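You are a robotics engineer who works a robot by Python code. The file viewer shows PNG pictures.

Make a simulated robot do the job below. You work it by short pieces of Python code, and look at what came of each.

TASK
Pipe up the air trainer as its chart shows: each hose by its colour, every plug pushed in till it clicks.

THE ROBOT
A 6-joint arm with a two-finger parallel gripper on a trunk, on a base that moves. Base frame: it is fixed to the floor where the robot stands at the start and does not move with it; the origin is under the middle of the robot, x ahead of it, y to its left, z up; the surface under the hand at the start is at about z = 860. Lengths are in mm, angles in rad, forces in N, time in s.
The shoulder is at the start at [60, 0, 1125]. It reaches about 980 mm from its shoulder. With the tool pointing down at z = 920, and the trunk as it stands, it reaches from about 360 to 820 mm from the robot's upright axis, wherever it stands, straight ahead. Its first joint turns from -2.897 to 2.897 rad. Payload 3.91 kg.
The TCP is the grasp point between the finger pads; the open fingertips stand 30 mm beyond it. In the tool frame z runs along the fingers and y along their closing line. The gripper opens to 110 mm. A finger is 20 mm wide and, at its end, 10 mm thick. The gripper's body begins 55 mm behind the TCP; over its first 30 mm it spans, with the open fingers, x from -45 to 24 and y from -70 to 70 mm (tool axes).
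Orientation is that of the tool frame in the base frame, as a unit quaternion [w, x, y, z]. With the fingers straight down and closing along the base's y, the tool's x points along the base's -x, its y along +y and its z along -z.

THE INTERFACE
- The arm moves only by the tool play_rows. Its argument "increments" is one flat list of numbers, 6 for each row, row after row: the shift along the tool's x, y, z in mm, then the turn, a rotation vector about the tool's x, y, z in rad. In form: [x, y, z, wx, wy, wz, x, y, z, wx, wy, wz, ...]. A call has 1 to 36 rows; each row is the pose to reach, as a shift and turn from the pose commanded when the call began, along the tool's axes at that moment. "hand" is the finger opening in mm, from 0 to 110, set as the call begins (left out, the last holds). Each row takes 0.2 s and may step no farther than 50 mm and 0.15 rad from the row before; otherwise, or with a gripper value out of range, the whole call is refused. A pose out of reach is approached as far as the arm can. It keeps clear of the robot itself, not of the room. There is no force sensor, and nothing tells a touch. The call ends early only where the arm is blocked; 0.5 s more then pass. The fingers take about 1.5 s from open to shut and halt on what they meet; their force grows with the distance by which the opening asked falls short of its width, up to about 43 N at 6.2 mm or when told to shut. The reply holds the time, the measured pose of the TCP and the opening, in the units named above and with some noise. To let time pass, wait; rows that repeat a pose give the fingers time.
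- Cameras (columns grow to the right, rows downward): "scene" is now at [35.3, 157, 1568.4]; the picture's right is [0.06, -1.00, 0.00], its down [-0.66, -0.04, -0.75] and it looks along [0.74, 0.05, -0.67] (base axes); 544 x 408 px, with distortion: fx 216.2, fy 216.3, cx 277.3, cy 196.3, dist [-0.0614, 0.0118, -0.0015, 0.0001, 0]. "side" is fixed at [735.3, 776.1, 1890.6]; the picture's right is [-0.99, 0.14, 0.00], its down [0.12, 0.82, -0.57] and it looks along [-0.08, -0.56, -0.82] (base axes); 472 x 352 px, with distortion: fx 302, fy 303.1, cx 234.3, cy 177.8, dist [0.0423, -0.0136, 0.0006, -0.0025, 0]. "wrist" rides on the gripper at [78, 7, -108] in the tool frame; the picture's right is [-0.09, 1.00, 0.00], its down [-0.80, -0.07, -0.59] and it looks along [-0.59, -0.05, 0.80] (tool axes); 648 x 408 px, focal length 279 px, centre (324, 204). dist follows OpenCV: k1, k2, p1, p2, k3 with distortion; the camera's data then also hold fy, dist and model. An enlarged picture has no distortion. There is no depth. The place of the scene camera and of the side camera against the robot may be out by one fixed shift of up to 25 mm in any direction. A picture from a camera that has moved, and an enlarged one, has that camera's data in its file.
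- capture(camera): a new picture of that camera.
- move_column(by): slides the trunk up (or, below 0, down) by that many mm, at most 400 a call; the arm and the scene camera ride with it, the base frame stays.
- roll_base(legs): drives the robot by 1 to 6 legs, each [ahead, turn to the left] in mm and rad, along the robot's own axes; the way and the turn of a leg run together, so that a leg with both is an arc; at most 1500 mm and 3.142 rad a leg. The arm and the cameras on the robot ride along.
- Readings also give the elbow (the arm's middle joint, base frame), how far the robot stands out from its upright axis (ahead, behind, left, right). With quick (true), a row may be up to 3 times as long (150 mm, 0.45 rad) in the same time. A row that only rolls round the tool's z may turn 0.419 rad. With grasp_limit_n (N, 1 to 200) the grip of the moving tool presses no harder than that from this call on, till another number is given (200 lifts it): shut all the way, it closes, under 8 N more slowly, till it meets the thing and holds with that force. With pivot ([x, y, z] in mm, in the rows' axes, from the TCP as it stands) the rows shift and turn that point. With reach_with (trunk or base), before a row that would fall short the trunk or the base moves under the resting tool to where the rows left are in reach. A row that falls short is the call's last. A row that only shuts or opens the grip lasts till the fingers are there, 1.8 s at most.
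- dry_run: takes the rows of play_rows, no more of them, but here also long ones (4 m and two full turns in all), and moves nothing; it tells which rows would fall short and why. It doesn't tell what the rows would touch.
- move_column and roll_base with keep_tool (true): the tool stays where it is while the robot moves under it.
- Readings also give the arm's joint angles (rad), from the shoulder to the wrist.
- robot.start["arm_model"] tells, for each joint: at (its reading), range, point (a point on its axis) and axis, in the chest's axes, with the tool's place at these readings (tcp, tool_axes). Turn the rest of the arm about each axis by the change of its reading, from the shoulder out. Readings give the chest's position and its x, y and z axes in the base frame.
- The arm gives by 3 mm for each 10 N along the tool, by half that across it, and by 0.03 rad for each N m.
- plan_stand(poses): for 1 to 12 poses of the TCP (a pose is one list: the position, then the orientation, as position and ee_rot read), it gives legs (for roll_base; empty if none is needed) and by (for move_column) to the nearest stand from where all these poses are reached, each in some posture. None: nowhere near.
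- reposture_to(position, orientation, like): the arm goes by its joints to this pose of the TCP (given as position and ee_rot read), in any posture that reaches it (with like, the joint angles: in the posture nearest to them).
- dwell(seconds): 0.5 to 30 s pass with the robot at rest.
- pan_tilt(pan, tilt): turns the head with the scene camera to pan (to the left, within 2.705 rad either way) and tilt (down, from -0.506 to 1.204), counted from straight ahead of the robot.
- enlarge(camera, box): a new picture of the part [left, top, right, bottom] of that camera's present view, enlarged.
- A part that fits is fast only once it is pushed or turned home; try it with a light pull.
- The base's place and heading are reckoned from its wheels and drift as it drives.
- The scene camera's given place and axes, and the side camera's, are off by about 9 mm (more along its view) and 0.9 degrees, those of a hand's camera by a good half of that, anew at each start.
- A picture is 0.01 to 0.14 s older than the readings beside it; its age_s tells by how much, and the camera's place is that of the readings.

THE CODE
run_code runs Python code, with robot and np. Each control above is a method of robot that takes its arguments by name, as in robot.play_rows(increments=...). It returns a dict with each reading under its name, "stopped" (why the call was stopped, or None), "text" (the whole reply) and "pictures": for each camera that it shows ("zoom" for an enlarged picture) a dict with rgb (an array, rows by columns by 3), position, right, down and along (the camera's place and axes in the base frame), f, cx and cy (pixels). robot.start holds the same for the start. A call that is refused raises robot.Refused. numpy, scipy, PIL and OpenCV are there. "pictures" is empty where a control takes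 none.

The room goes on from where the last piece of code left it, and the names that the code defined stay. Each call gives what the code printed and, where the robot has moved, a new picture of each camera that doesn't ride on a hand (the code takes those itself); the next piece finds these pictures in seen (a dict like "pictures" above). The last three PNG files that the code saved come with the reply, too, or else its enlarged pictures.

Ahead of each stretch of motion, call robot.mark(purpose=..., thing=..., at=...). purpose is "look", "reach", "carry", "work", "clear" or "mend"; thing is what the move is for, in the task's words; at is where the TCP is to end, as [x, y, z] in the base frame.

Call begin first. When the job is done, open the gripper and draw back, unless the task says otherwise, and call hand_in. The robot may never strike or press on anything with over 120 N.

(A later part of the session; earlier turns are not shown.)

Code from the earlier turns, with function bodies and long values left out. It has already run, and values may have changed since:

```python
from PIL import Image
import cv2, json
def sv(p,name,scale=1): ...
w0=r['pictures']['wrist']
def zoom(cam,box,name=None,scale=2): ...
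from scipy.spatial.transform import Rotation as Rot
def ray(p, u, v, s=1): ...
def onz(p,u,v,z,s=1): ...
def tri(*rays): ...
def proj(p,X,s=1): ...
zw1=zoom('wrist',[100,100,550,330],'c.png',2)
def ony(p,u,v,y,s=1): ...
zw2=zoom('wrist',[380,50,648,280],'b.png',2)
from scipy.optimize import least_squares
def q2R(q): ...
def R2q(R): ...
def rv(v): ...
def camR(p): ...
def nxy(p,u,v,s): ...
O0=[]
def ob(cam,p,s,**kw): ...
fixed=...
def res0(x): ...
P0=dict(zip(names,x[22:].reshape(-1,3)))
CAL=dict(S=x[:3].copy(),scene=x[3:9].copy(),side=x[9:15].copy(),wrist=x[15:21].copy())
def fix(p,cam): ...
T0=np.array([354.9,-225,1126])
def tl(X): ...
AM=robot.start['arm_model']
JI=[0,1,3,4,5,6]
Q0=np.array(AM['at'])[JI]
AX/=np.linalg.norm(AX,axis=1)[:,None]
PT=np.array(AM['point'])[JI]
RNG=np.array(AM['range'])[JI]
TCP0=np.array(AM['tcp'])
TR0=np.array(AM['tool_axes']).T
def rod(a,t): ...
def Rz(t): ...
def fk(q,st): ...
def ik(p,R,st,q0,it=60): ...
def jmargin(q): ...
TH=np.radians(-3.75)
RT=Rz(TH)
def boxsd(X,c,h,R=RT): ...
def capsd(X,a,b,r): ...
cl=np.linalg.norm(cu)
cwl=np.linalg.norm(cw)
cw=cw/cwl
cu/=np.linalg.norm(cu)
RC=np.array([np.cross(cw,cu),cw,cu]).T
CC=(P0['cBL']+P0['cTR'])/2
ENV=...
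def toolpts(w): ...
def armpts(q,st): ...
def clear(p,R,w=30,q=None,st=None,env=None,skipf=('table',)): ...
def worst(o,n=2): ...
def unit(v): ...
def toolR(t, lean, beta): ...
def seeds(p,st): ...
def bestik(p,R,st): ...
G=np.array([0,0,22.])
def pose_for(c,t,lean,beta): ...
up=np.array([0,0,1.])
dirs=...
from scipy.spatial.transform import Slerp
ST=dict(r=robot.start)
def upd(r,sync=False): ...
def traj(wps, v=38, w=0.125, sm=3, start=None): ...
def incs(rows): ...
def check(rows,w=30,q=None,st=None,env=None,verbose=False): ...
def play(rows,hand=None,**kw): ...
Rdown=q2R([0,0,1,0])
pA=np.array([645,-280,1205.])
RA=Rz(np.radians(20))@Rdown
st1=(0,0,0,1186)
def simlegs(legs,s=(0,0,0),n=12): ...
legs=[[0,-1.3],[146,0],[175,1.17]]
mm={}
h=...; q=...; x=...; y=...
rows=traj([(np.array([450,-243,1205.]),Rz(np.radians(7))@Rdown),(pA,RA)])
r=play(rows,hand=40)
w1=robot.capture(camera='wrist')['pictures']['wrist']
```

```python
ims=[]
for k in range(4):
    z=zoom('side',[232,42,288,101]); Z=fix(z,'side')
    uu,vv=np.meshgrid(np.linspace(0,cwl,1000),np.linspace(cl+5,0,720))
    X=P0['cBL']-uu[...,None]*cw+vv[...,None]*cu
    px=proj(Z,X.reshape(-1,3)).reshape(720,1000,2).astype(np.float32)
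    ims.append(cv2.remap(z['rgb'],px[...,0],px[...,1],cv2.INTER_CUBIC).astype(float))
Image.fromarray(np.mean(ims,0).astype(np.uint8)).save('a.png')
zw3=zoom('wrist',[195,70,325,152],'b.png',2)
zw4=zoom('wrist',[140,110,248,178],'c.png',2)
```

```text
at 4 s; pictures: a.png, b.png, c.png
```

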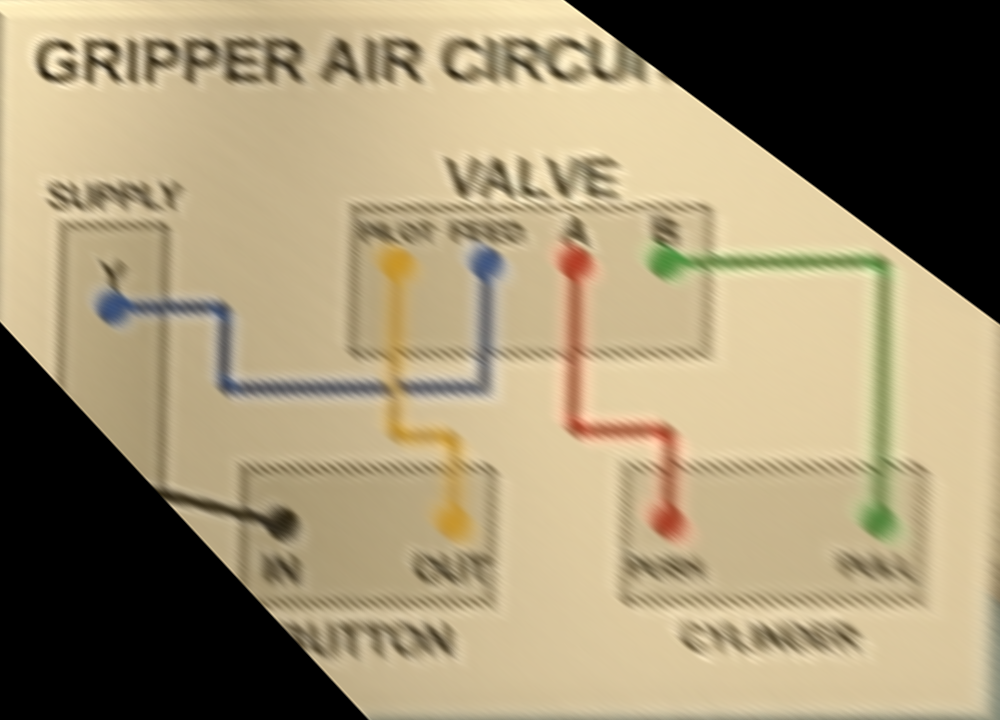

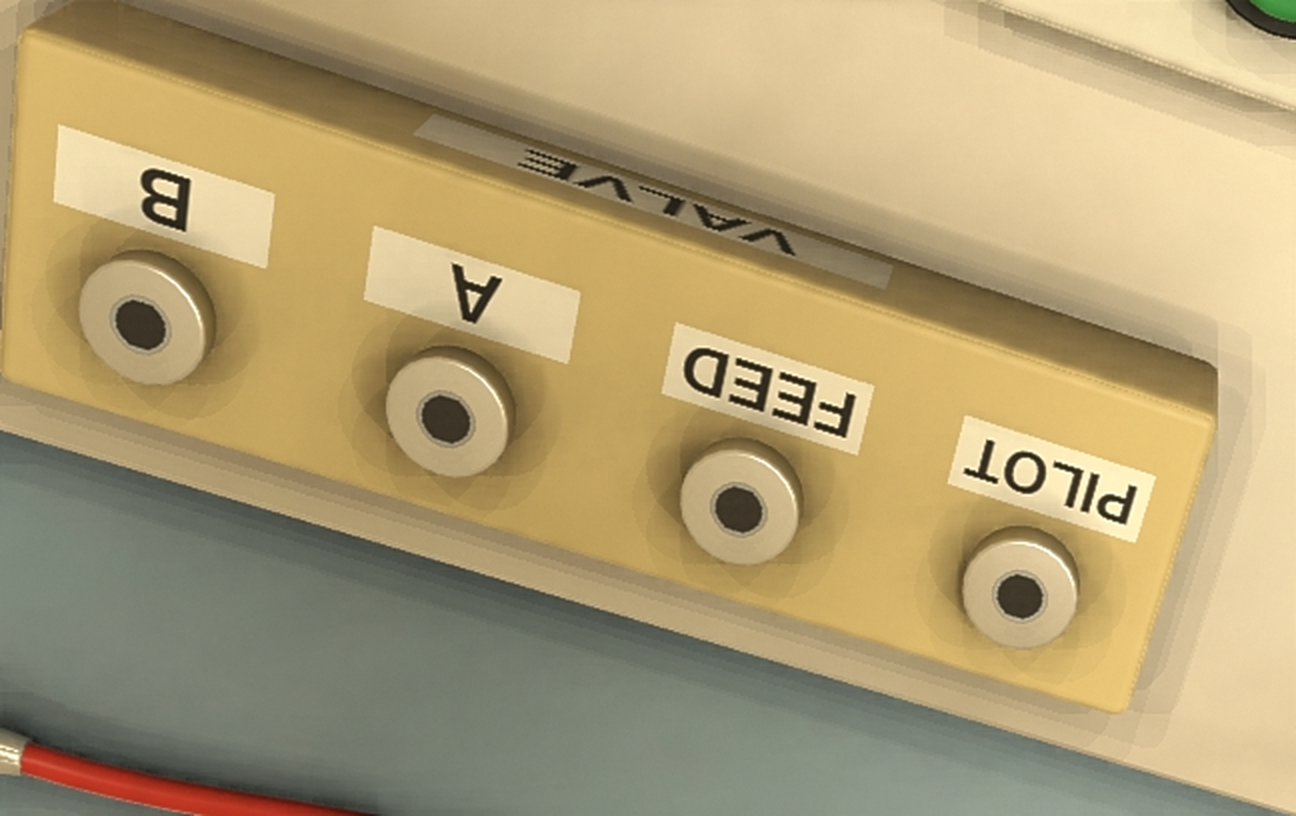

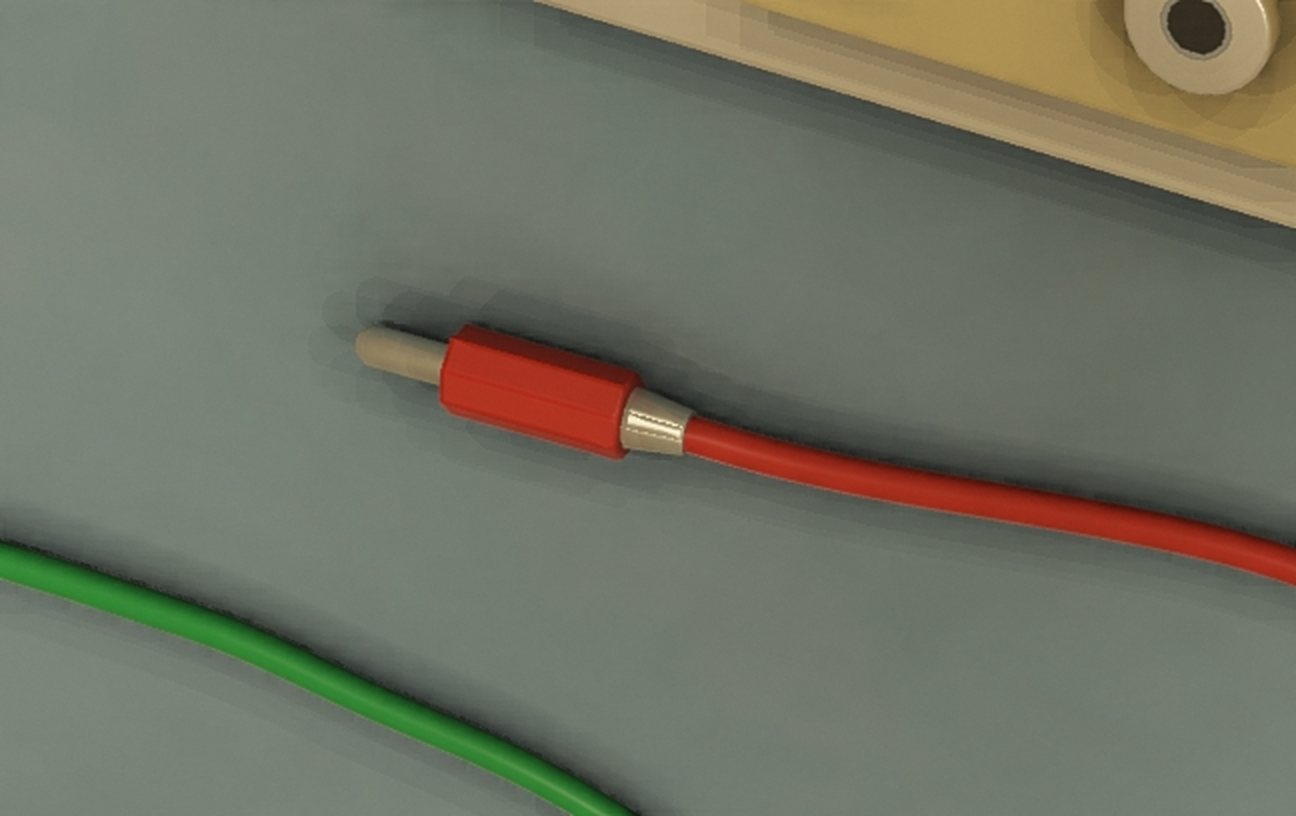

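```python
from scipy import ndimage as ndi
SIZE=dict(wrist=(648,408),side=(472,352),scene=(544,408))
SOCK=['X','Y','IN','OUT','PUSH','PULL','PILOT','FEED','A','B']
PW={k:v.copy() for k,v in P0.items()}
def zoomat(cam,X,k=6,full=None,name=None,scale=2):
    full=full or robot.capture(camera=cam)['pictures'][cam]
    u,v=proj(fix(full,cam),X); W,H=SIZE[cam]; w,h=W/k,H/k
    l=int(np.clip(u-w/2,0,W-w-1)); t=int(np.clip(v-h/2,0,H-h-1))
    return zoom(cam,[l,t,l+int(np.ceil(w)),t+int(np.ceil(h))],name,scale)
def blob(z,uv,rad,search):
    g=z['rgb'].astype(float).max(2); H,W=g.shape
    gs=ndi.gaussian_filter(g,rad*0.45)-ndi.gaussian_filter(g,rad*1.3)
    yy,xx=np.mgrid[:H,:W]; m=(xx-uv[0])**2+(yy-uv[1])**2<search**2
    if not m.any(): return None
    i=np.argmin(np.where(m,gs,1e9)); cy,cx=divmod(i,W)
    d=np.hypot(xx-cx,yy-cy); lo=np.median(g[d<max(1.5,rad*0.35)]); hi=np.percentile(g[(d<rad*2)&(d>rad*1.2)],70)
    thr=lo+(hi-lo)*0.3
    lab,n=ndi.label((g<thr)&(d<rad*2.2)); 
    if lab[cy,cx]==0: return None
    b=lab==lab[cy,cx]; bd=ndi.binary_dilation(b,iterations=2); wgt=np.clip((thr-g)/((hi-lo)*0.3)+0.5,0,1)*bd
    c=np.array([(wgt*xx).sum(),(wgt*yy).sum()])/wgt.sum()
    C=np.cov(np.array([xx[b],yy[b]])); ev=2*np.sqrt(np.linalg.eigvalsh(C))
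    return c,ev,lo,hi
OBS=[]; VIEW=[0]
def holes(cam,names,search=5,show='a.png',rec=True):
    full=robot.capture(camera=cam)['pictures'][cam]; F=fix(full,cam); W,H=SIZE[cam]; tiles=[]; out=[]; VIEW[0]+=1
    for n in names:
        X=PW[n]; u,v=proj(F,X); dep=(X-F['position'])@F['along']
        if dep<0 or not(6<u<W-6 and 6<v<H-6): continue
        z=zoomat(cam,X,full=full); Z=fix(z,cam); uv=proj(Z,X); k=z['f']/dep
        b=blob(z,uv,3.8*k,search*k)
        if b is None: print(n,'none'); continue
        c,ev,lo,hi=b; o,d=ray(Z,*c); Xz=o+d*(X[2]-o[2])/d[2]
        o_=dict(cam=cam,pic={a:z[a] for a in z if a!='rgb'},name=n,xy=nxy(z,*c,1),view=VIEW[0],stand=STAND)
        out.append(o_); print(n,'off',(Xz-X)[:2],'dia',2*ev/k,'contrast',round(lo),round(hi))
        im=z['rgb'].copy(); cv2.drawMarker(im,tuple(int(round(a)) for a in c),(255,0,0),cv2.MARKER_CROSS,5,1)
        h=int(14*k); im=cv2.getRectSubPix(im,(2*h,2*h),tuple(map(float,c))); im=cv2.resize(im,(180,180),interpolation=cv2.INTER_CUBIC); cv2.putText(im,n,(3,14),0,0.5,(0,0,255),1); tiles.append(im)
    if show and tiles:
        while len(tiles)%5: tiles.append(np.zeros_like(tiles[0]))
        Image.fromarray(np.vstack([np.hstack(tiles[i:i+5]) for i in range(0,len(tiles),5)])).save(show)
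    if rec: OBS.extend(out)
    return out
STAND=0
o=holes('wrist',[s for s in SOCK if s!='PULL'])
o=holes('side',SOCK,show='b.png')
L=[robot.capture(camera='wrist') for i in range(6)]
print([l['position'] for l in L],[l['ee_rot'] for l in L],[l['pictures']['wrist']['position'] for l in L],[l['pictures']['wrist']['along'].tolist() for l in L],L[-1]['clock'])
```

```text
X off [1.3 0.8] dia [6.4 7.5] contrast 77 247
Y off [1.5 1. ] dia [6.2 7.1] contrast 62 211
IN off [1.6 1. ] dia [6.9 7.5] contrast 61 244
OUT off [1.7 0.7] dia [6.9 7.7] contrast 53 217
PUSH off [2.3 1.8] dia [6.5 8.6] contrast 60 198
PILOT off [2.2 0.3] dia [6.5 7.1] contrast 61 207
FEED off [1.9 0. ] dia [6.4 7.3] contrast 57 189
A off [2.2 0.4] dia [6.3 7.6] contrast 57 189
B off [2.5 0.6] dia [6.2 8. ] contrast 59 195
X off [-0.1 -0.1] dia [4.6 6.3] contrast 61 192
Y off [-0.1 -0.2] dia [4.5 5.9] contrast 58 190
IN off [-0.2 -0.2] dia [4.4 6.7] contrast 59 202
OUT off [-0.4 -1. ] dia [4.2 6.2] contrast 55 189
PUSH off [-0.3 -0.3] dia [3.8 6.1] contrast 53 172
PULL off [-0.3 -0.5] dia [3.4 6.1] contrast 53 171
PILOT off [ 0.1 -1.4] dia [4.2 5.8] contrast 55 183
FEED off [-0.4 -1.8] dia [4.2 6.5] contrast 53 173
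A off [-0.1 -1.2] dia [4.1 6.1] contrast 50 171
B off [-0.  -1.1] dia [4.  6.4] contrast 52 177
Traceback (most recent call last):
  File "code15", line 48, in <module>
    print([l['position'] for l in L],[l['ee_rot'] for l in L],[l['pictures']['wrist']['position'] for l in L],[l['pictures']['wrist']['along'].tolist() for l in L],L[-1]['clock'])
           ~^^^^^^^^^^^^
KeyError: 'position'
at 4 s; pictures: a.png, b.png
```

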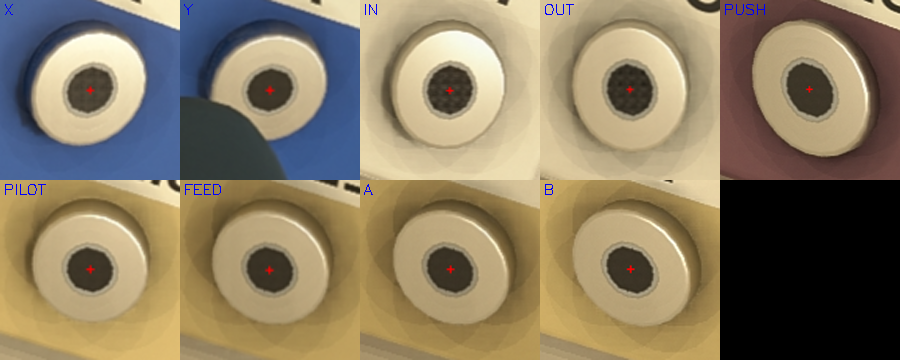

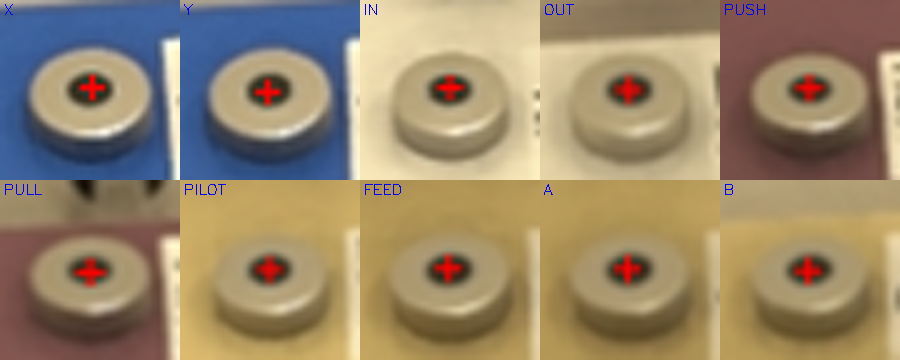

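```python
print([(l['pictures']['wrist']['position'].tolist(),l['pictures']['wrist']['along'].tolist()) for l in L], L[0].keys())
robot.mark(purpose='reach',thing='red hose',at=[645,-280,1205])
r=robot.roll_base(legs=legs,keep_tool=True); upd(r,True); print(r['text'])
STAND=1
w2=robot.capture(camera='wrist')['pictures']['wrist']; sv(w2,'a.png',2)
```

```text
[([569.7, -300.4, 1313.4], [0.575, 0.1554, -0.8033]), ([569.7, -300.4, 1313.4], [0.575, 0.1554, -0.8033]), ([569.7, -300.4, 1313.4], [0.575, 0.1554, -0.8033]), ([569.7, -300.4, 1313.4], [0.575, 0.1554, -0.8033]), ([569.7, -300.4, 1313.4], [0.575, 0.1554, -0.8033]), ([569.7, -300.4, 1313.4], [0.575, 0.1554, -0.8033])] dict_keys(['stopped', 'text', 'taken', 'pictures'])
clock: 27.8
position: [643.7, -290.3, 1206.3]
ee_rot: [-0.001, -0.169, 0.986, 0.002]
grip_width: 40.4
joint angles: [-0.045, 0.129, 0.0, 2.009, 0.005, 1.005, -0.445]
elbow: [312.1, -255.7, 1576.9]
trunk travel left (down, up): [-610.0, 0.0]
robot x, y, heading: [161.1, -239.9, -0.148]
stands out: [529.0, 260.0, 263.0, 263.0]
chest position: [164.7, -238.3, 1185.1]
chest axes: [[0.9892, -0.1467, -0.0003], [0.1467, 0.9892, 0.0], [0.0003, -0.0001, 1.0]]
head pan, tilt: [0.063, 0.728]
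at 28 s; pictures: scene, side, a.png
```

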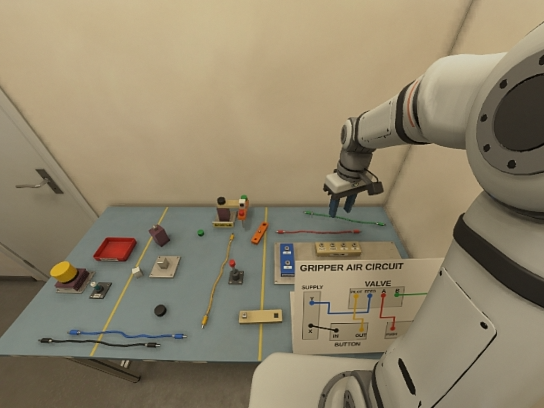

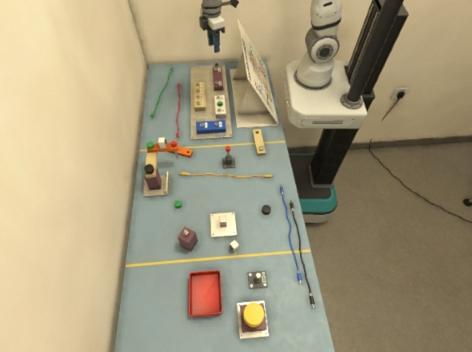

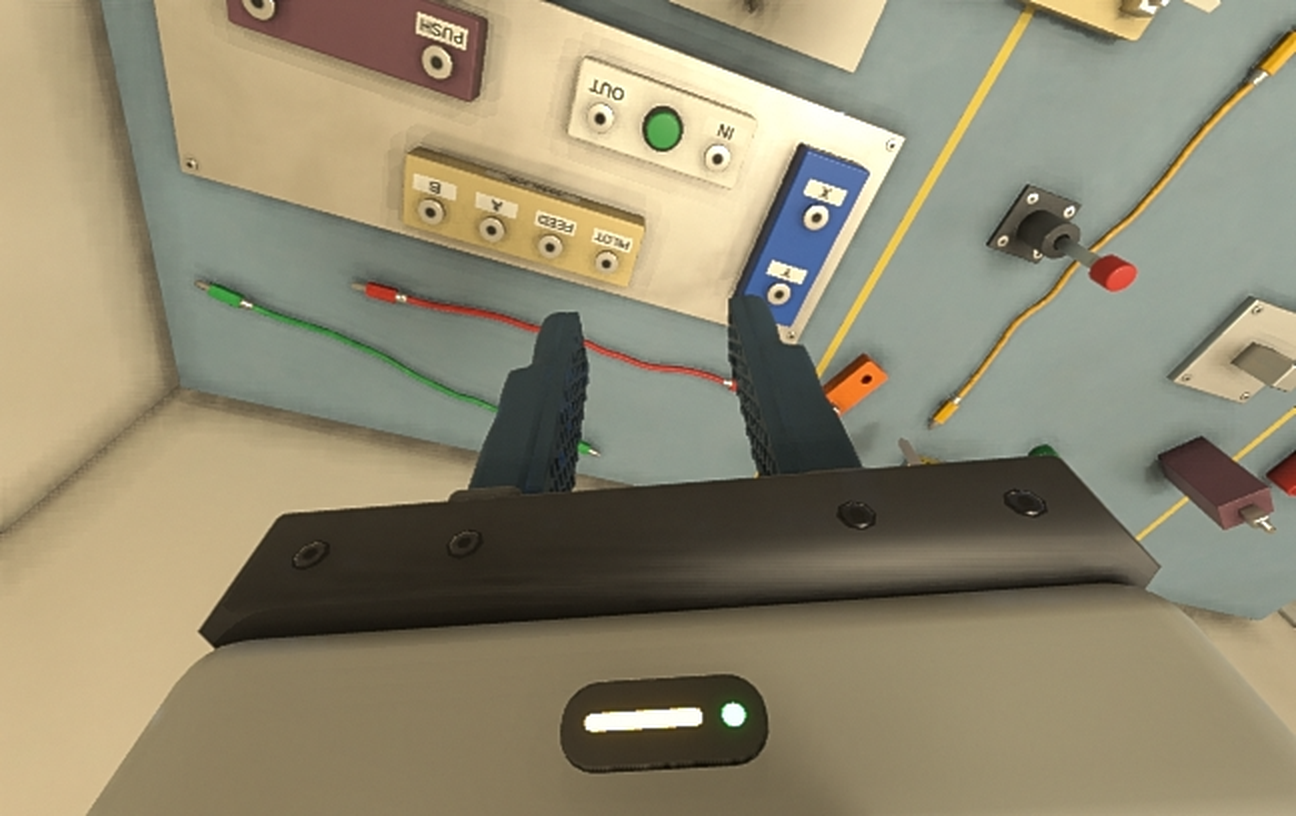

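```python
o=holes('wrist',SOCK,search=9)
o=holes('scene',['X','Y','PILOT','FEED','A','B'],search=9,show='b.png')
zr=zoomat('wrist',PW['redR'],name='c.png')
print(ST['st'], fk(ST['q'],ST['st'])[0], ST['p'])
```

```text
X off [-2.4  0.6] dia [6.4 7.6] contrast 71 234
Y off [-2.2  1. ] dia [6.1 7.2] contrast 66 222
IN off [-1.8  0.7] dia [6.9 7.5] contrast 71 255
OUT off [-1.4  0.2] dia [6.9 7.7] contrast 62 253
PUSH off [-0.5  1.2] dia [6.7 8.6] contrast 68 219
PILOT off [-1.   0.2] dia [6.5 7. ] contrast 54 189
FEED off [-1.1 -0.1] dia [6.5 7.3] contrast 51 176
A off [-0.6  0.2] dia [6.4 7.6] contrast 57 187
B off [-0.1  0.4] dia [6.3 7.9] contrast 50 167
X off [-0.6  2.2] dia [5.8 7. ] contrast 44 158
Y off [-0.7  2.2] dia [5.2 6.8] contrast 41 148
PILOT off [-0.1  1.6] dia [5.2 7.1] contrast 40 143
FEED off [-0.2  1.1] dia [5.3 7.2] contrast 39 138
A off [-0.2  1.6] dia [5.2 7.2] contrast 39 136
B off [0.2 1.9] dia [4.9 7.3] contrast 39 135
(164.7, -238.3, -0.14722856494792813, 1185.1) [ 642.9 -289.2 1205.1] [ 643.7 -290.3 1206.3]
at 28 s; pictures: a.png, b.png, c.png
```

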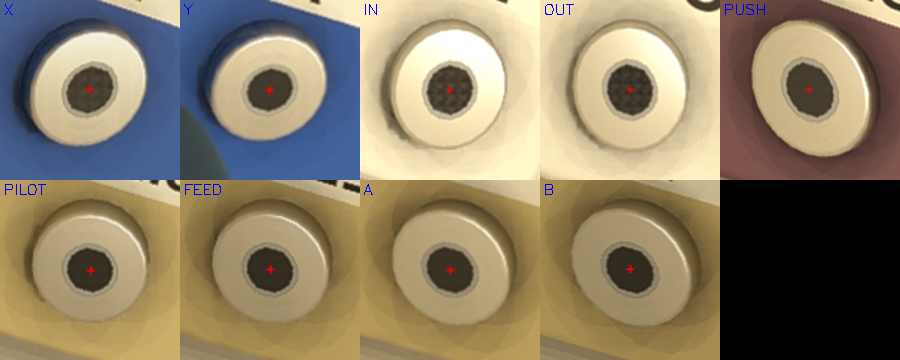

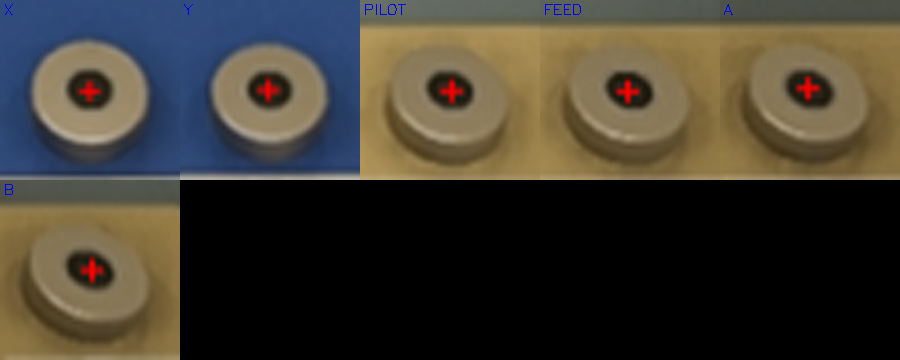

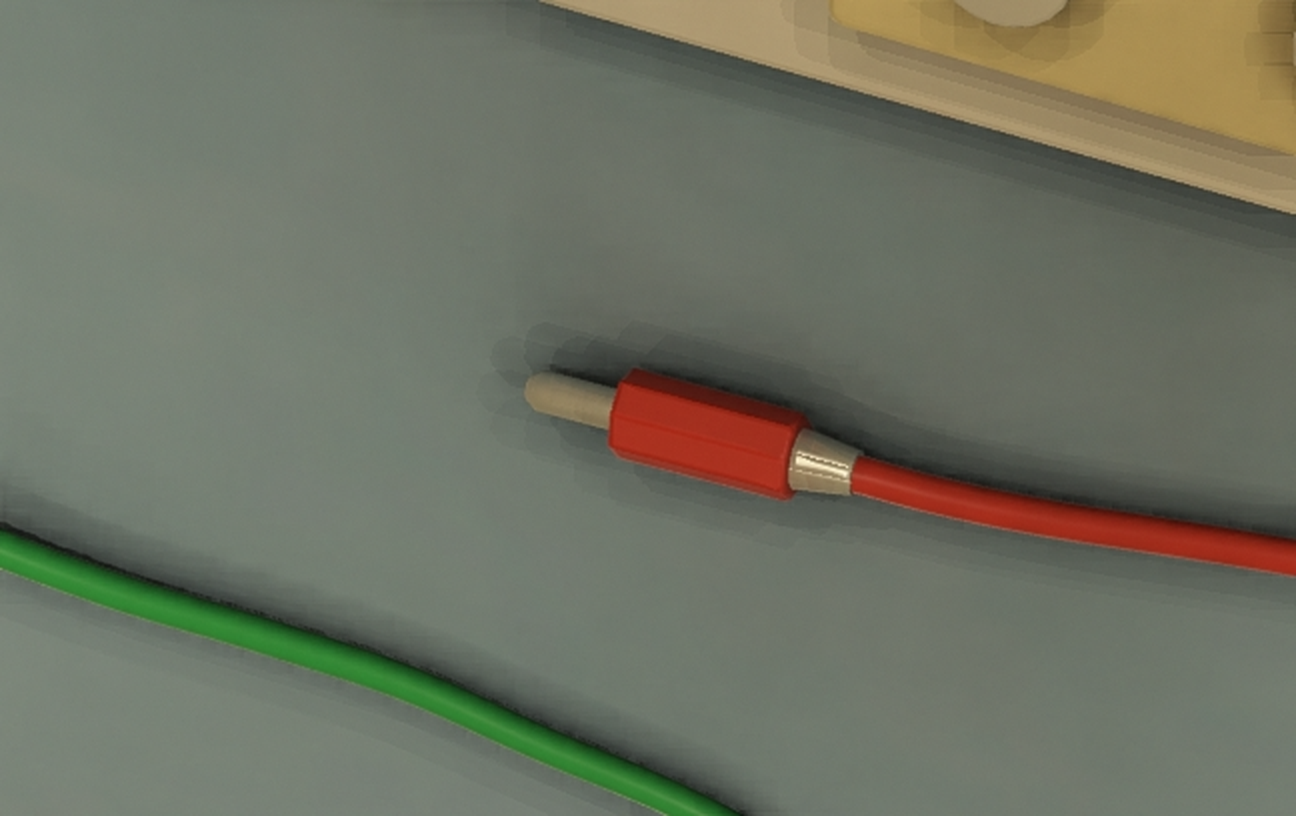

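```python
def cmask(rgb,col):
    a=ndi.gaussian_filter(rgb.astype(float),(0.7,0.7,0))+4; R_,G_,B_=a[...,0],a[...,1],a[...,2]
    return dict(red=(R_>1.7*G_)&(R_>1.7*B_),green=(G_>1.35*R_)&(G_>1.35*B_),blue=(B_>1.45*R_)&(B_>1.25*G_),yellow=(R_>2.2*B_)&(G_>1.6*B_)&(R_>1.1*G_),black=(a.max(2)<BLK[0])&(R_>B_*0.95))[col]
BLK=[62]
DIRS=np.array([[np.cos(a),np.sin(a)] for a in np.linspace(0,2*np.pi,48,endpoint=False)])
def plugobs(cam,X,col,k=6):
    z=zoomat(cam,X,k); Z=fix(z,cam); uv=proj(Z,X); dep=(X-Z['position'])@Z['along']; kk=z['f']/dep
    m=cmask(z['rgb'],col); r=max(1,int(round(3.6*kk*0.9)))
    core=cv2.morphologyEx(m.astype(np.uint8),cv2.MORPH_OPEN,cv2.getStructuringElement(cv2.MORPH_ELLIPSE,(2*r+1,2*r+1)))
    lab,n=ndi.label(core)
    if n==0: print(cam,'no plug'); return None
    cs=np.array(ndi.center_of_mass(core,lab,range(1,n+1)))[:,::-1]; i=np.argmin(np.linalg.norm(cs-uv,axis=1))+1
    b=m&(ndi.distance_transform_edt(lab!=i)<2.2*kk); lab2,n2=ndi.label(b); b=lab2==np.bincount(lab2[lab==i]).argmax()
    yy,xx=np.nonzero(b); pts=np.c_[xx,yy].astype(float)
    return dict(cam=cam,z=z,sup=(pts@DIRS.T).max(0)+0.4,c=pts.mean(0),kk=kk,mask=b)
PL=dict(L=24.,W=13.,tip=12.)
def plugverts(c,t,ref=up,L=None,W=None):
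    L=L or PL['L'];W=W or PL['W']; a=unit(np.cross(t,ref)); b=np.cross(t,a); r=W/2/np.cos(np.pi/8); V=[]
    for s,rr in((L/2,r-0.7),(L/2-0.7,r),(-L/2+0.7,r),(-L/2,r-0.7)):
        for k in range(8): an=(k+.5)*np.pi/4; V.append(c+s*t+rr*(np.cos(an)*a+np.sin(an)*b))
    return np.array(V)
def plugfit(obs,c0,t0,z=None,zs=0.3,flat=True,size=False,show='a.png',ref=up,offs=dict(wrist=0.3,scene=1.5,side=1.5),ts=0.5):
    obs=[o for o in obs if o]; t0=unit(t0); a=unit(np.cross(t0,ref)); b=np.cross(a,t0); Zs=[fix(o['z'],o['cam']) for o in obs]
    def un(x): return x[:3],unit(t0+x[3]*a+x[4]*b),(x[5],x[6])
    def res(x):
        c,t,(L_,W_)=un(x); V=plugverts(c,t,ref,L_,W_); r=[]
        for i,(o,Z) in enumerate(zip(obs,Zs)):
            d=x[7+2*i:9+2*i]; e=(((proj(Z,V)+d*o['kk'])@DIRS.T).max(0)-o['sup'])/(0.25*o['kk']+1.0)
            r+=[np.sign(e)*np.sqrt(2*(np.sqrt(1+e*e)-1)),d/offs[o['cam']]]
        r.append([(L_-PL['L'])/(3 if size else .02),(W_-PL['W'])/(3 if size else .02),x[3]/ts,(t[2]/0.01 if flat else x[4]/ts),((c[2]-z)/zs if z else 0)])
        return np.concatenate(r)
    s=least_squares(res,np.r_[c0,0,0,PL['L'],PL['W'],np.zeros(2*len(obs))]); c,t,(L_,W_)=un(s.x)
    print('plug c',c,'t',np.round(t,3).tolist(),'L,W %.1f %.1f'%(L_,W_),'cost %.0f'%s.cost,'offs',s.x[7:])
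    if show:
        tiles=[]
        for i,(o,Z) in enumerate(zip(obs,Zs)):
            h=int(32*o['kk']); sc=400/(2*h); im=cv2.resize(cv2.getRectSubPix(o['z']['rgb'],(2*h,2*h),tuple(map(float,o['c']))),(400,400),interpolation=cv2.INTER_CUBIC)
            f=lambda P:((proj(Z,P)+s.x[7+2*i:9+2*i]*o['kk']-o['c'])*sc+199.5)
            cv2.polylines(im,[cv2.convexHull(np.round(f(plugverts(c,t,ref,L_,W_))).astype(np.int32))],True,(0,255,255),1)
            cv2.drawMarker(im,tuple(np.round(f(c+t*(L_/2+PL['tip']))).astype(int).tolist()),(255,0,255),cv2.MARKER_CROSS,7,1); tiles.append(im)
        Image.fromarray(np.hstack(tiles)).save(show)
    return c,t
po=[plugobs(cam,PW['redR'],'red') for cam in('wrist','scene','side')]
c,t=plugfit(po,PW['redR'],dirs['redR'],z=864.5,size=True,offs=dict(wrist=1,scene=1.5,side=1.5))
BETA=40
pG,RG=pose_for(c,t,up,BETA)
pre=pG+np.array([0,0,55])-20*t
rows=traj([(np.array([770,-400,1080.]),Rot.from_matrix([ST['cR'],RG]).mean([0.3,0.7]).as_matrix()),(pre,RG)])
q=check(rows,30); print(pG,pre,RG.round(2).tolist())
```

```text
plug c [ 820.9 -478.6  864.6] t [-0.052, -0.999, -0.007] L,W 23.9 11.5 cost 46 offs [ 0.4  0.6 -1.2  0.4  0.1 -2.4]
rows 16 joint margin 0.57 max dq 0.09 q end [-0.08, 1.06, 1.48, -1.13, 1.0, -0.74] [('plate', (53, 15)), ('valve', (54, 14)), ('table', (82, 15)), ('wallB', (107, 15))]
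[ 821.7 -461.9  878.9] [ 822.8 -441.9  934. ] [[-0.03, -1.0, -0.04], [-0.65, 0.05, -0.76], [0.76, 0.0, -0.65]]
at 28 s; pictures: a.png
```

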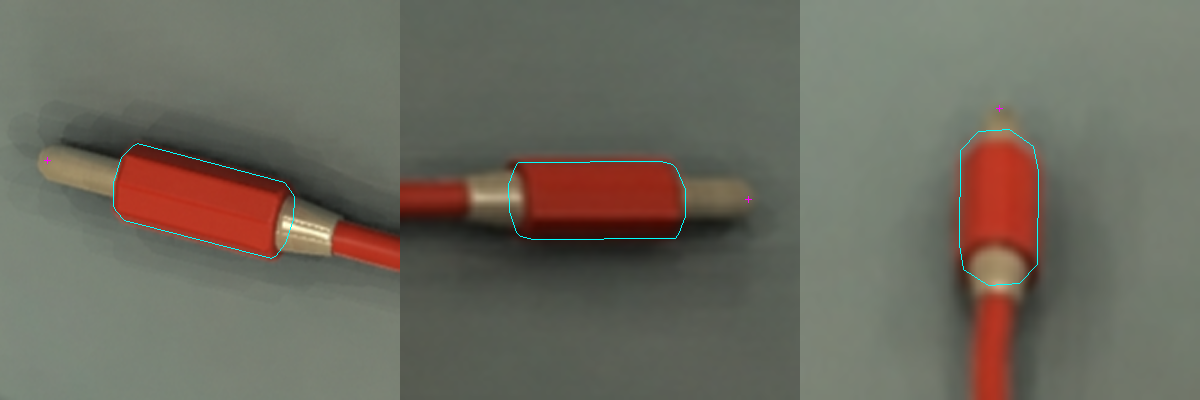

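```python
PW['redR']=c; dirs['redR']=unit([t[0],t[1],0])
robot.mark(purpose='reach',thing='red hose plug',at=pG.round().tolist())
r=play(rows,hand=30)
w=robot.capture(camera='wrist')['pictures']['wrist']; sv(w,'b.png',2)
o=holes('wrist',SOCK,search=7,show='c.png')
zr=zoomat('wrist',c,5,name='a.png')
```

```text
t 31.5 pos [ 822.7 -440.   931.1] err [-0.1  1.9 -2.9] rot err deg [-0.2, -0.34, 0.1] grip 30.5 q [-0.09, 1.06, 1.49, -1.13, 1.0, -0.73]
PULL off [1.4 2.8] dia [5.5 7.5] contrast 55 167
FEED off [6.1 2.7] dia [3.6 5.6] contrast 159 161
A off [ 5.  -0.2] dia [10.7 17.3] contrast 38 133
B off [-1.5  0.5] dia [6.5 7.6] contrast 85 219
at 31 s; pictures: scene, side, b.png, c.png, a.png
```

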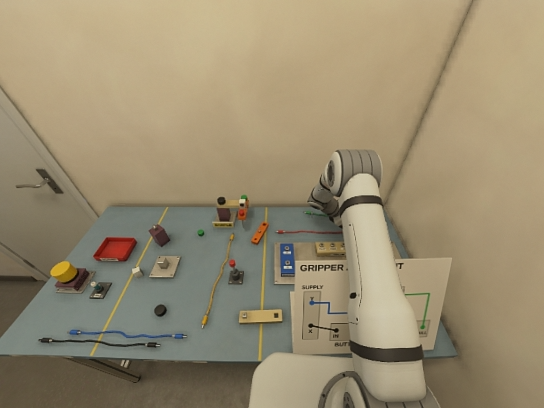

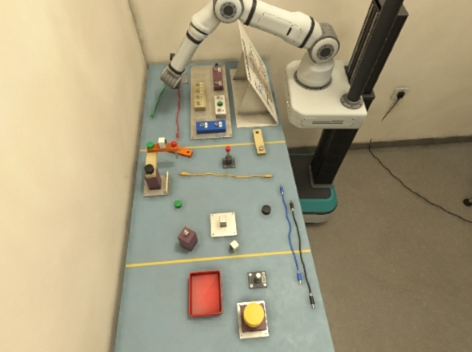

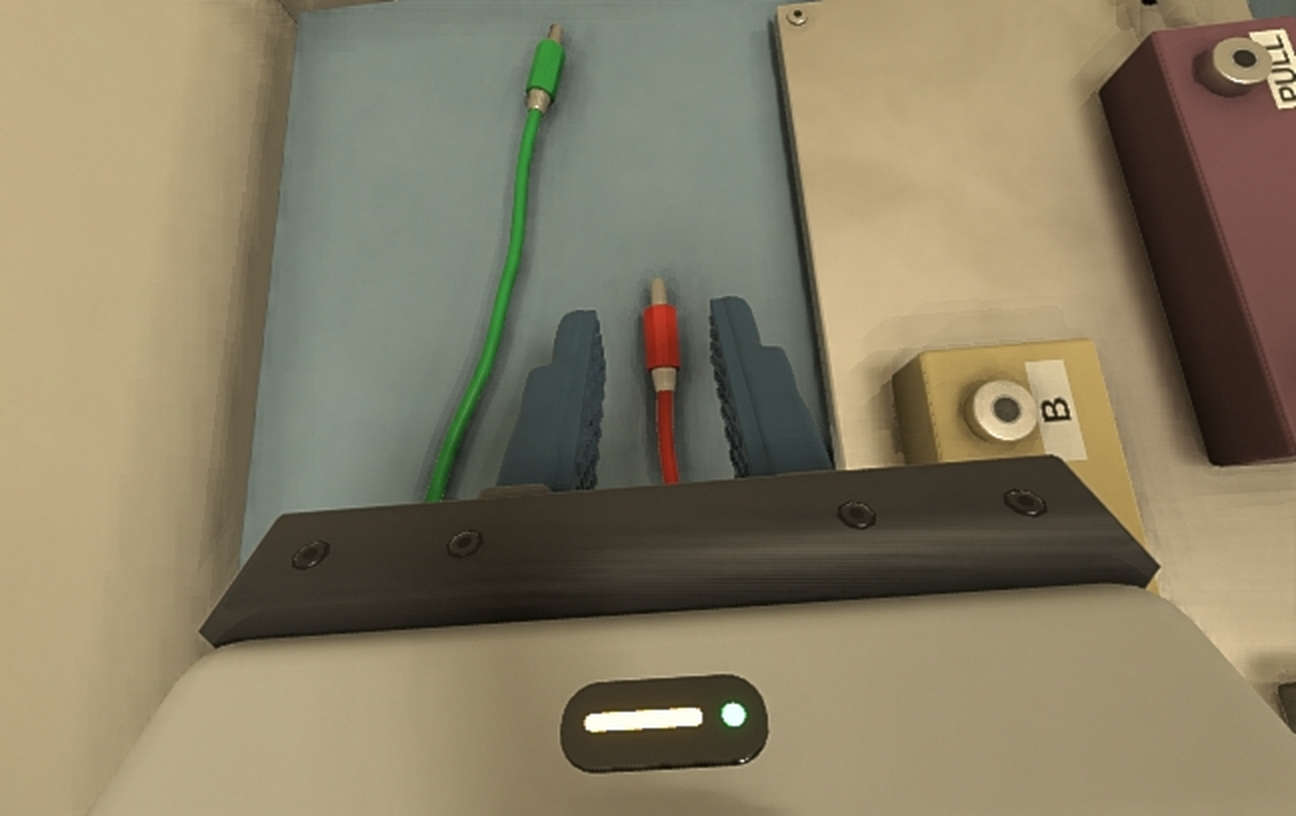

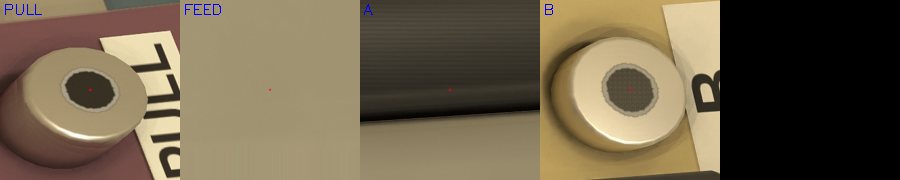

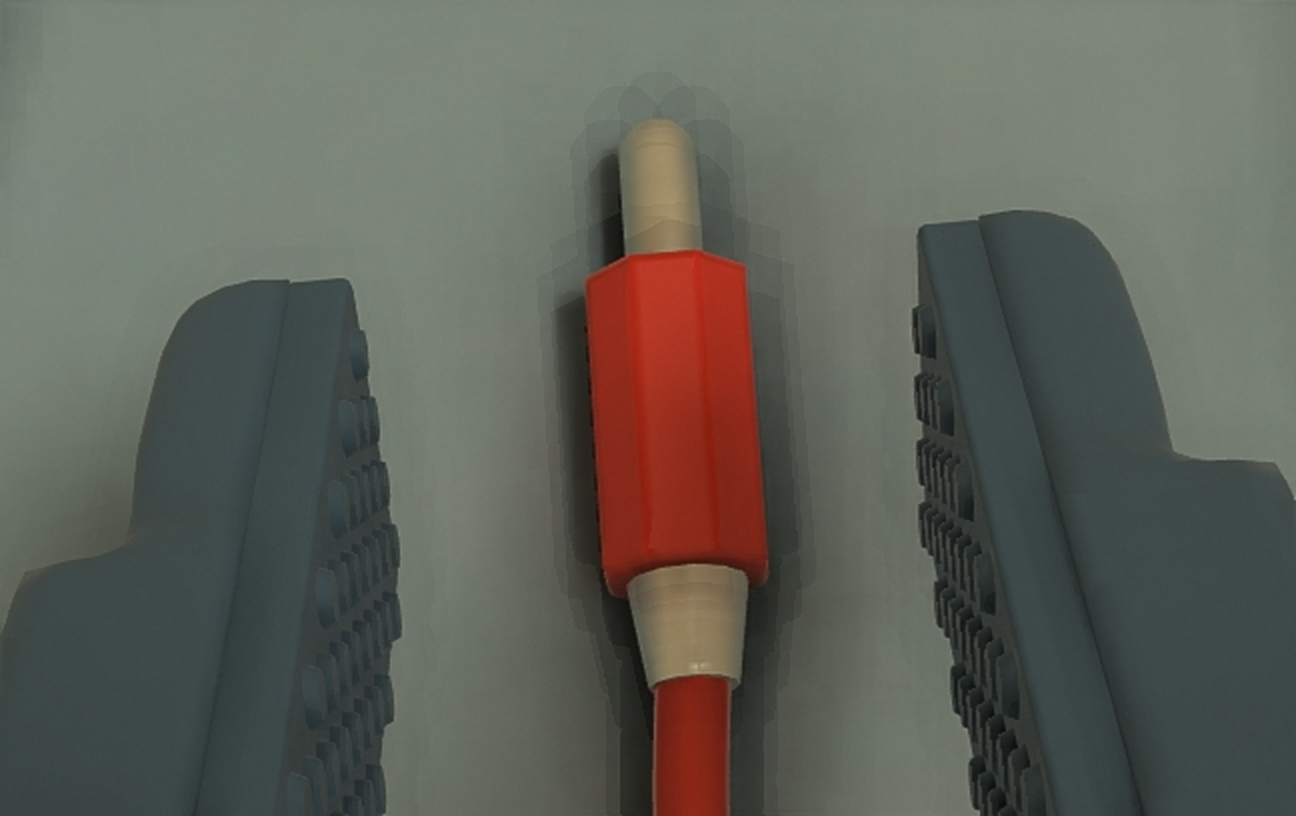

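```python
OBS[:]=[o for o in OBS if not(o['view']==VIEW[0] and o['name'] in('FEED','A'))]
# nominal camera pose in tool frame
def camintool(p,P,R): return R.T@(np.array(p['position'])-P),R.T@camR(p)
CT,CR=camintool(w0,T0,Rdown); print(CT,CR.round(4).tolist(),camintool(w,ST['p'],ST['R'])[0])
FT=[(nxy(zr,918,226,2),[10,1,30.5],3/(2*zr['f'])),(nxy(zr,350,279,2),[10,-1,30.5],3/(2*zr['f'])),
    (nxy(zw2,514,329,2),[10,1,110.1],2.5/(2*zw2['f'])),(nxy(zw2,500,441,2),[-10,1,110.1],3/(2*zw2['f'])),
    (nxy(zw1,369,253,2),[10,-1,110.1],2/(2*zw1['f'])),(nxy(zw1,396,336,2),[-10,-1,110.1],3/(2*zw1['f']))]
def addpt(name,o,view):
    pass
PL['W']=12.
pr2=plugobs('wrist',c,'red'); pg2=plugobs('wrist',PW['greenR'],'green')
c2,t2=plugfit([pr2,po[0]],c,t,size=True,show='a.png')
def BA(verbose=True,useO0=True):
    views=sorted({o['view'] for o in OBS if o['cam']=='wrist'}); vi={v:i for i,v in enumerate(views)}
    O0u=[o for o in O0 if o[2] not in('redR','greenR','greenL') and o[2] not in fixed and (o[2] not in SOCK or o[0]!='side')]
    nm=sorted({o[2] for o in O0u}|{o['name'] for o in OBS}); ni={n:i for i,n in enumerate(nm)}
    A=[(o[0],o[1],o[2],o[3],o[4]*1.3,0,-1) for o in O0u]+[(o['cam'],o['pic'],o['name'],o['xy'],(1.0 if o['cam']=='wrist' else 0.6)/o['pic']['f'],o['stand'],vi[o['view']] if o['cam']=='wrist' else -1) for o in OBS]
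    ci=np.array([['scene','side','wrist'].index(a[0]) for a in A]); Rp=np.array([camR(a[1]) for a in A]); tp=np.array([a[1]['position'] for a in A],float)
    pi_=np.array([ni[a[2]] for a in A]); xy=np.array([a[3] for a in A]); sg=np.array([a[4] for a in A]); s0=np.array([a[5]==0 and a[0]!='side' for a in A]); vv=np.array([a[6] for a in A])
    nP=len(nm)*3
    def res(x):
        S=x[:3]; D=x[3:21].reshape(3,6); zt=x[21]; g=x[22:25]; dl=x[25:28]; P=x[28:28+nP].reshape(-1,3); V=np.vstack([x[28+nP:].reshape(-1,6),np.zeros(6)])
        t=tp+np.einsum('nij,nj->ni',Rp,D[ci,:3])+(ci<2)[:,None]*S+V[vv,:3]; R=Rot.from_rotvec(V[vv,3:]).as_matrix()@Rp@Rot.from_rotvec(D[ci,3:]).as_matrix()
        Rg=Rz(g[2]); t[s0]=t[s0]@Rg.T+[g[0],g[1],0]; R[s0]=Rg@R[s0]
        q=np.einsum('nji,nj->ni',R,P[pi_]-t); e=((q[:,:2]/q[:,2:]-xy)/sg[:,None]).ravel()
        r=[np.sign(e)*np.sqrt(8*(np.sqrt(1+e*e/4)-1)),S/14,[(zt-860)/5],(D[:2,:3]/5).ravel(),(D[:2,3:]/.009).ravel(),D[2,:3]/3,D[2,3:]/.0055,g/[6,6,.01],(V[:-1,:3]/0.3).ravel(),(V[:-1,3:]/0.001).ravel(),(dl-[0.6,0,0])/[0.4,0.5,0.5]]
        Rc=CR@rv(D[2,3:]); tc=CT+CR@D[2,:3]
        for xy_,(fx,sy,wd),s_ in FT:
            q=Rc.T@(np.array([fx+np.sign(fx)*dl[1],sy*(wd/2+dl[0]),30+dl[2]])-tc); r.append((q[:2]/q[2]-xy_)/s_)
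        r.append([(P[ni[n],2]-zt-6)/0.7 for n in ['redL','yelF','yelN','blueR','blueL','blackR','blackL']]+[(P[ni[n],2]-zt)/0.5 for n in['line1','line2']]+[(P[ni[n],2]-P[ni['Y'],2])/0.15 for n in SOCK]+[(P[ni[n],2]-P[ni['sFL'],2])/0.5 for n in['sBL','sBR','sFR']])
        return np.concatenate(r)
    x0=np.r_[CAL['S'],CAL['scene'],CAL['side'],CAL['wrist'],858,0,0,0,0.6,0,0,np.concatenate([P0[n] if n not in SOCK else PW[n] for n in nm]),np.zeros(6*len(views))]
    s=least_squares(res,x0,x_scale='jac'); x=s.x; sd=np.sqrt(np.diag(np.linalg.inv(s.jac.T@s.jac)))
    CAL.update(S=x[:3].copy(),scene=x[3:9].copy(),side=x[9:15].copy(),wrist=x[15:21].copy(),zt=x[21])
    P=x[28:28+nP].reshape(-1,3)
    for n in nm:
        if n in SOCK or n not in MOVED: PW[n]=P[ni[n]].copy()
    if verbose:
        print('cost %.0f'%s.cost,len(s.fun),len(x),'zt %.1f +- %.1f'%(x[21],sd[21]),'g',x[22:24],round(np.degrees(x[24]),2),'dl',x[25:28])
        print('wrist',x[15:18],np.degrees(x[18:21]).round(2).tolist(),'sd',sd[15:18],np.degrees(sd[18:21]).round(2).tolist())
        print({n:PW[n].round(1).tolist() for n in SOCK},'sd',sd[28+3*ni['A']:31+3*ni['A']])
        print('view noise',[(x[28+nP+6*i:31+nP+6*i].round(1).tolist(),np.degrees(x[31+nP+6*i:34+nP+6*i]).round(2).tolist()) for i in range(len(views))][-3:])
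MOVED=set()
BA()
c2,t2=plugfit([pr2,po[0]],c,t,size=True,show='a.png')
```

```text
[  78.7    6.6 -108.3] [[-0.0885, -0.8005, -0.5928], [0.9961, -0.0723, -0.0511], [-0.0019, -0.595, 0.8037]] [  77.7    7.8 -109.3]
plug c [ 819.2 -476.4  868.1] t [-0.065, -0.998, 0.004] L,W 23.5 11.8 cost 10 offs [ 0.2  0.5 -0.5  0.2]
cost 28 284 157 zt 859.9 +- 1.4 g [-3.4 -1.6] 0.15 dl [ 0.7 -0.2  0.2]
wrist [-3.3  3.1 -2.5] [0.43, 0.34, 0.63] sd [0.3 0.4 0.8] [0.13, 0.11, 0.09]
{'X': [661.8, -153.5, 903.2], 'Y': [725.6, -157.2, 903.2], 'IN': [640.8, -237.3, 903.2], 'OUT': [635.9, -321.0, 903.2], 'PUSH': [629.7, -426.7, 903.2], 'PULL': [623.8, -530.2, 903.2], 'PILOT': [733.4, -296.7, 903.2], 'FEED': [730.8, -340.6, 903.2], 'A': [728.2, -384.5, 903.2], 'B': [725.6, -428.3, 903.2]} sd [0.5 0.6 1. ]
view noise [([-0.1, -0.0, 0.1], [-0.0, 0.03, 0.01]), ([0.1, 0.2, -0.1], [0.05, -0.02, -0.02]), ([0.1, -0.0, 0.1], [-0.01, 0.01, -0.0])]
plug c [ 819.3 -477.6  865.4] t [-0.064, -0.998, 0.004] L,W 23.9 12.1 cost 6 offs [ 0.1  0.4 -0.3  0. ]
at 31 s; pictures: a.png
```

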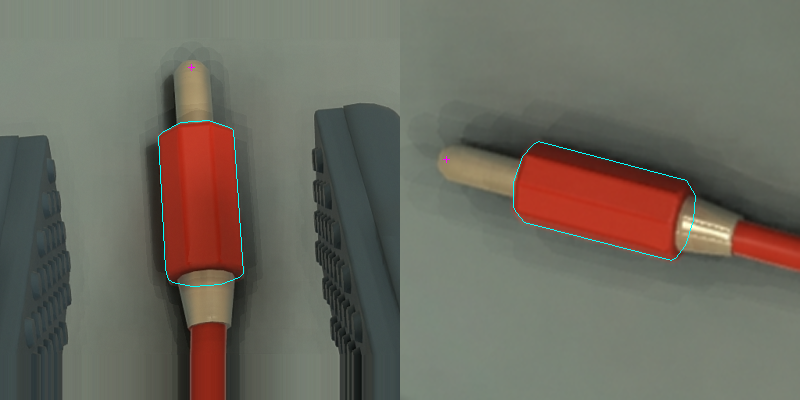

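```python
PL['tip']=13.; ZT=859.6
def grip_pt(beta,gap=1.2,back=4.5):
    b=np.radians(abs(beta)); s=np.sign(beta); tt=np.array([s*np.sin(b),0,np.cos(b)]); uu=np.array([s*np.cos(b),0,-np.sin(b)])
    corner=np.array([-10*s,0,30.]); h=6-gap
    mid=(h+0.8)*(np.tan(b)-1/np.tan(b))/2
    return corner+uu*h+tt*(mid+back),tt
def grasp_pose(c,t,beta,lean=up,**k):
    g,tt=grip_pt(beta,**k); R=toolR(t,lean,beta); return np.array(c)-R@g,R
def comp(p,R):
    # command that should bring the measured pose to (p,R)
    return p+(ST['cp']-ST['p']),ST['cR']@ST['R'].T@R
c=c2.copy(); c[2]=ZT+6; t=unit([t2[0],t2[1],0])
pG,RG=grasp_pose(c,t,BETA); print(pG,grip_pt(BETA))
pc,Rc=comp(pG,RG)
rows=traj([(pc+[0,0,14],Rc,22),(pc,Rc,8)],sm=2); check(rows,30)
robot.mark(purpose='reach',thing='red hose plug',at=pG.round().tolist())
r=play(rows); print('off target',ST['p']-pG)
pr3=plugobs('wrist',c,'red',4)
c3,t3=plugfit([pr3,pr2,po[0]],c,t,show='a.png')
print('in tool',ST['R'].T@(c3-ST['p']),(ST['R'].T@t3).round(3).tolist())
o=holes('wrist',['B','PULL'],show='c.png')
sv(pr3['z'],'b.png',2)
```

```text
[ 820.6 -457.6  887.7] (array([-4.1,  0. , 29.6]), array([0.6, 0. , 0.8]))
rows 6 joint margin 0.91 max dq 0.03 q end [-0.05, 1.15, 1.43, -1.16, 0.98, -0.71] [('valve', (20, 5)), ('plate', (31, 5)), ('table', (38, 5)), ('chart', (93, 5))]
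t 32.9 pos [ 820.9 -457.7  889.6] err [ 0.2  1.8 -1. ] rot err deg [0.2, -0.15, 0.21] grip 30.5 q [-0.06, 1.14, 1.43, -1.16, 0.98, -0.7]
off target [ 0.3 -0.1  1.9]
plug c [ 819.6 -478.4  865. ] t [-0.065, -0.998, 0.006] L,W 24.0 12.0 cost 20 offs [-0.3 -1.1  0.4  0.8  0.2  0.1]
in tool [-5.3 -0.  31.7] [0.653, 0.003, 0.758]
B off [ 0.6 -2.2] dia [6.4 7.8] contrast 52 203
at 33 s; pictures: scene, side, a.png, c.png, b.png
```

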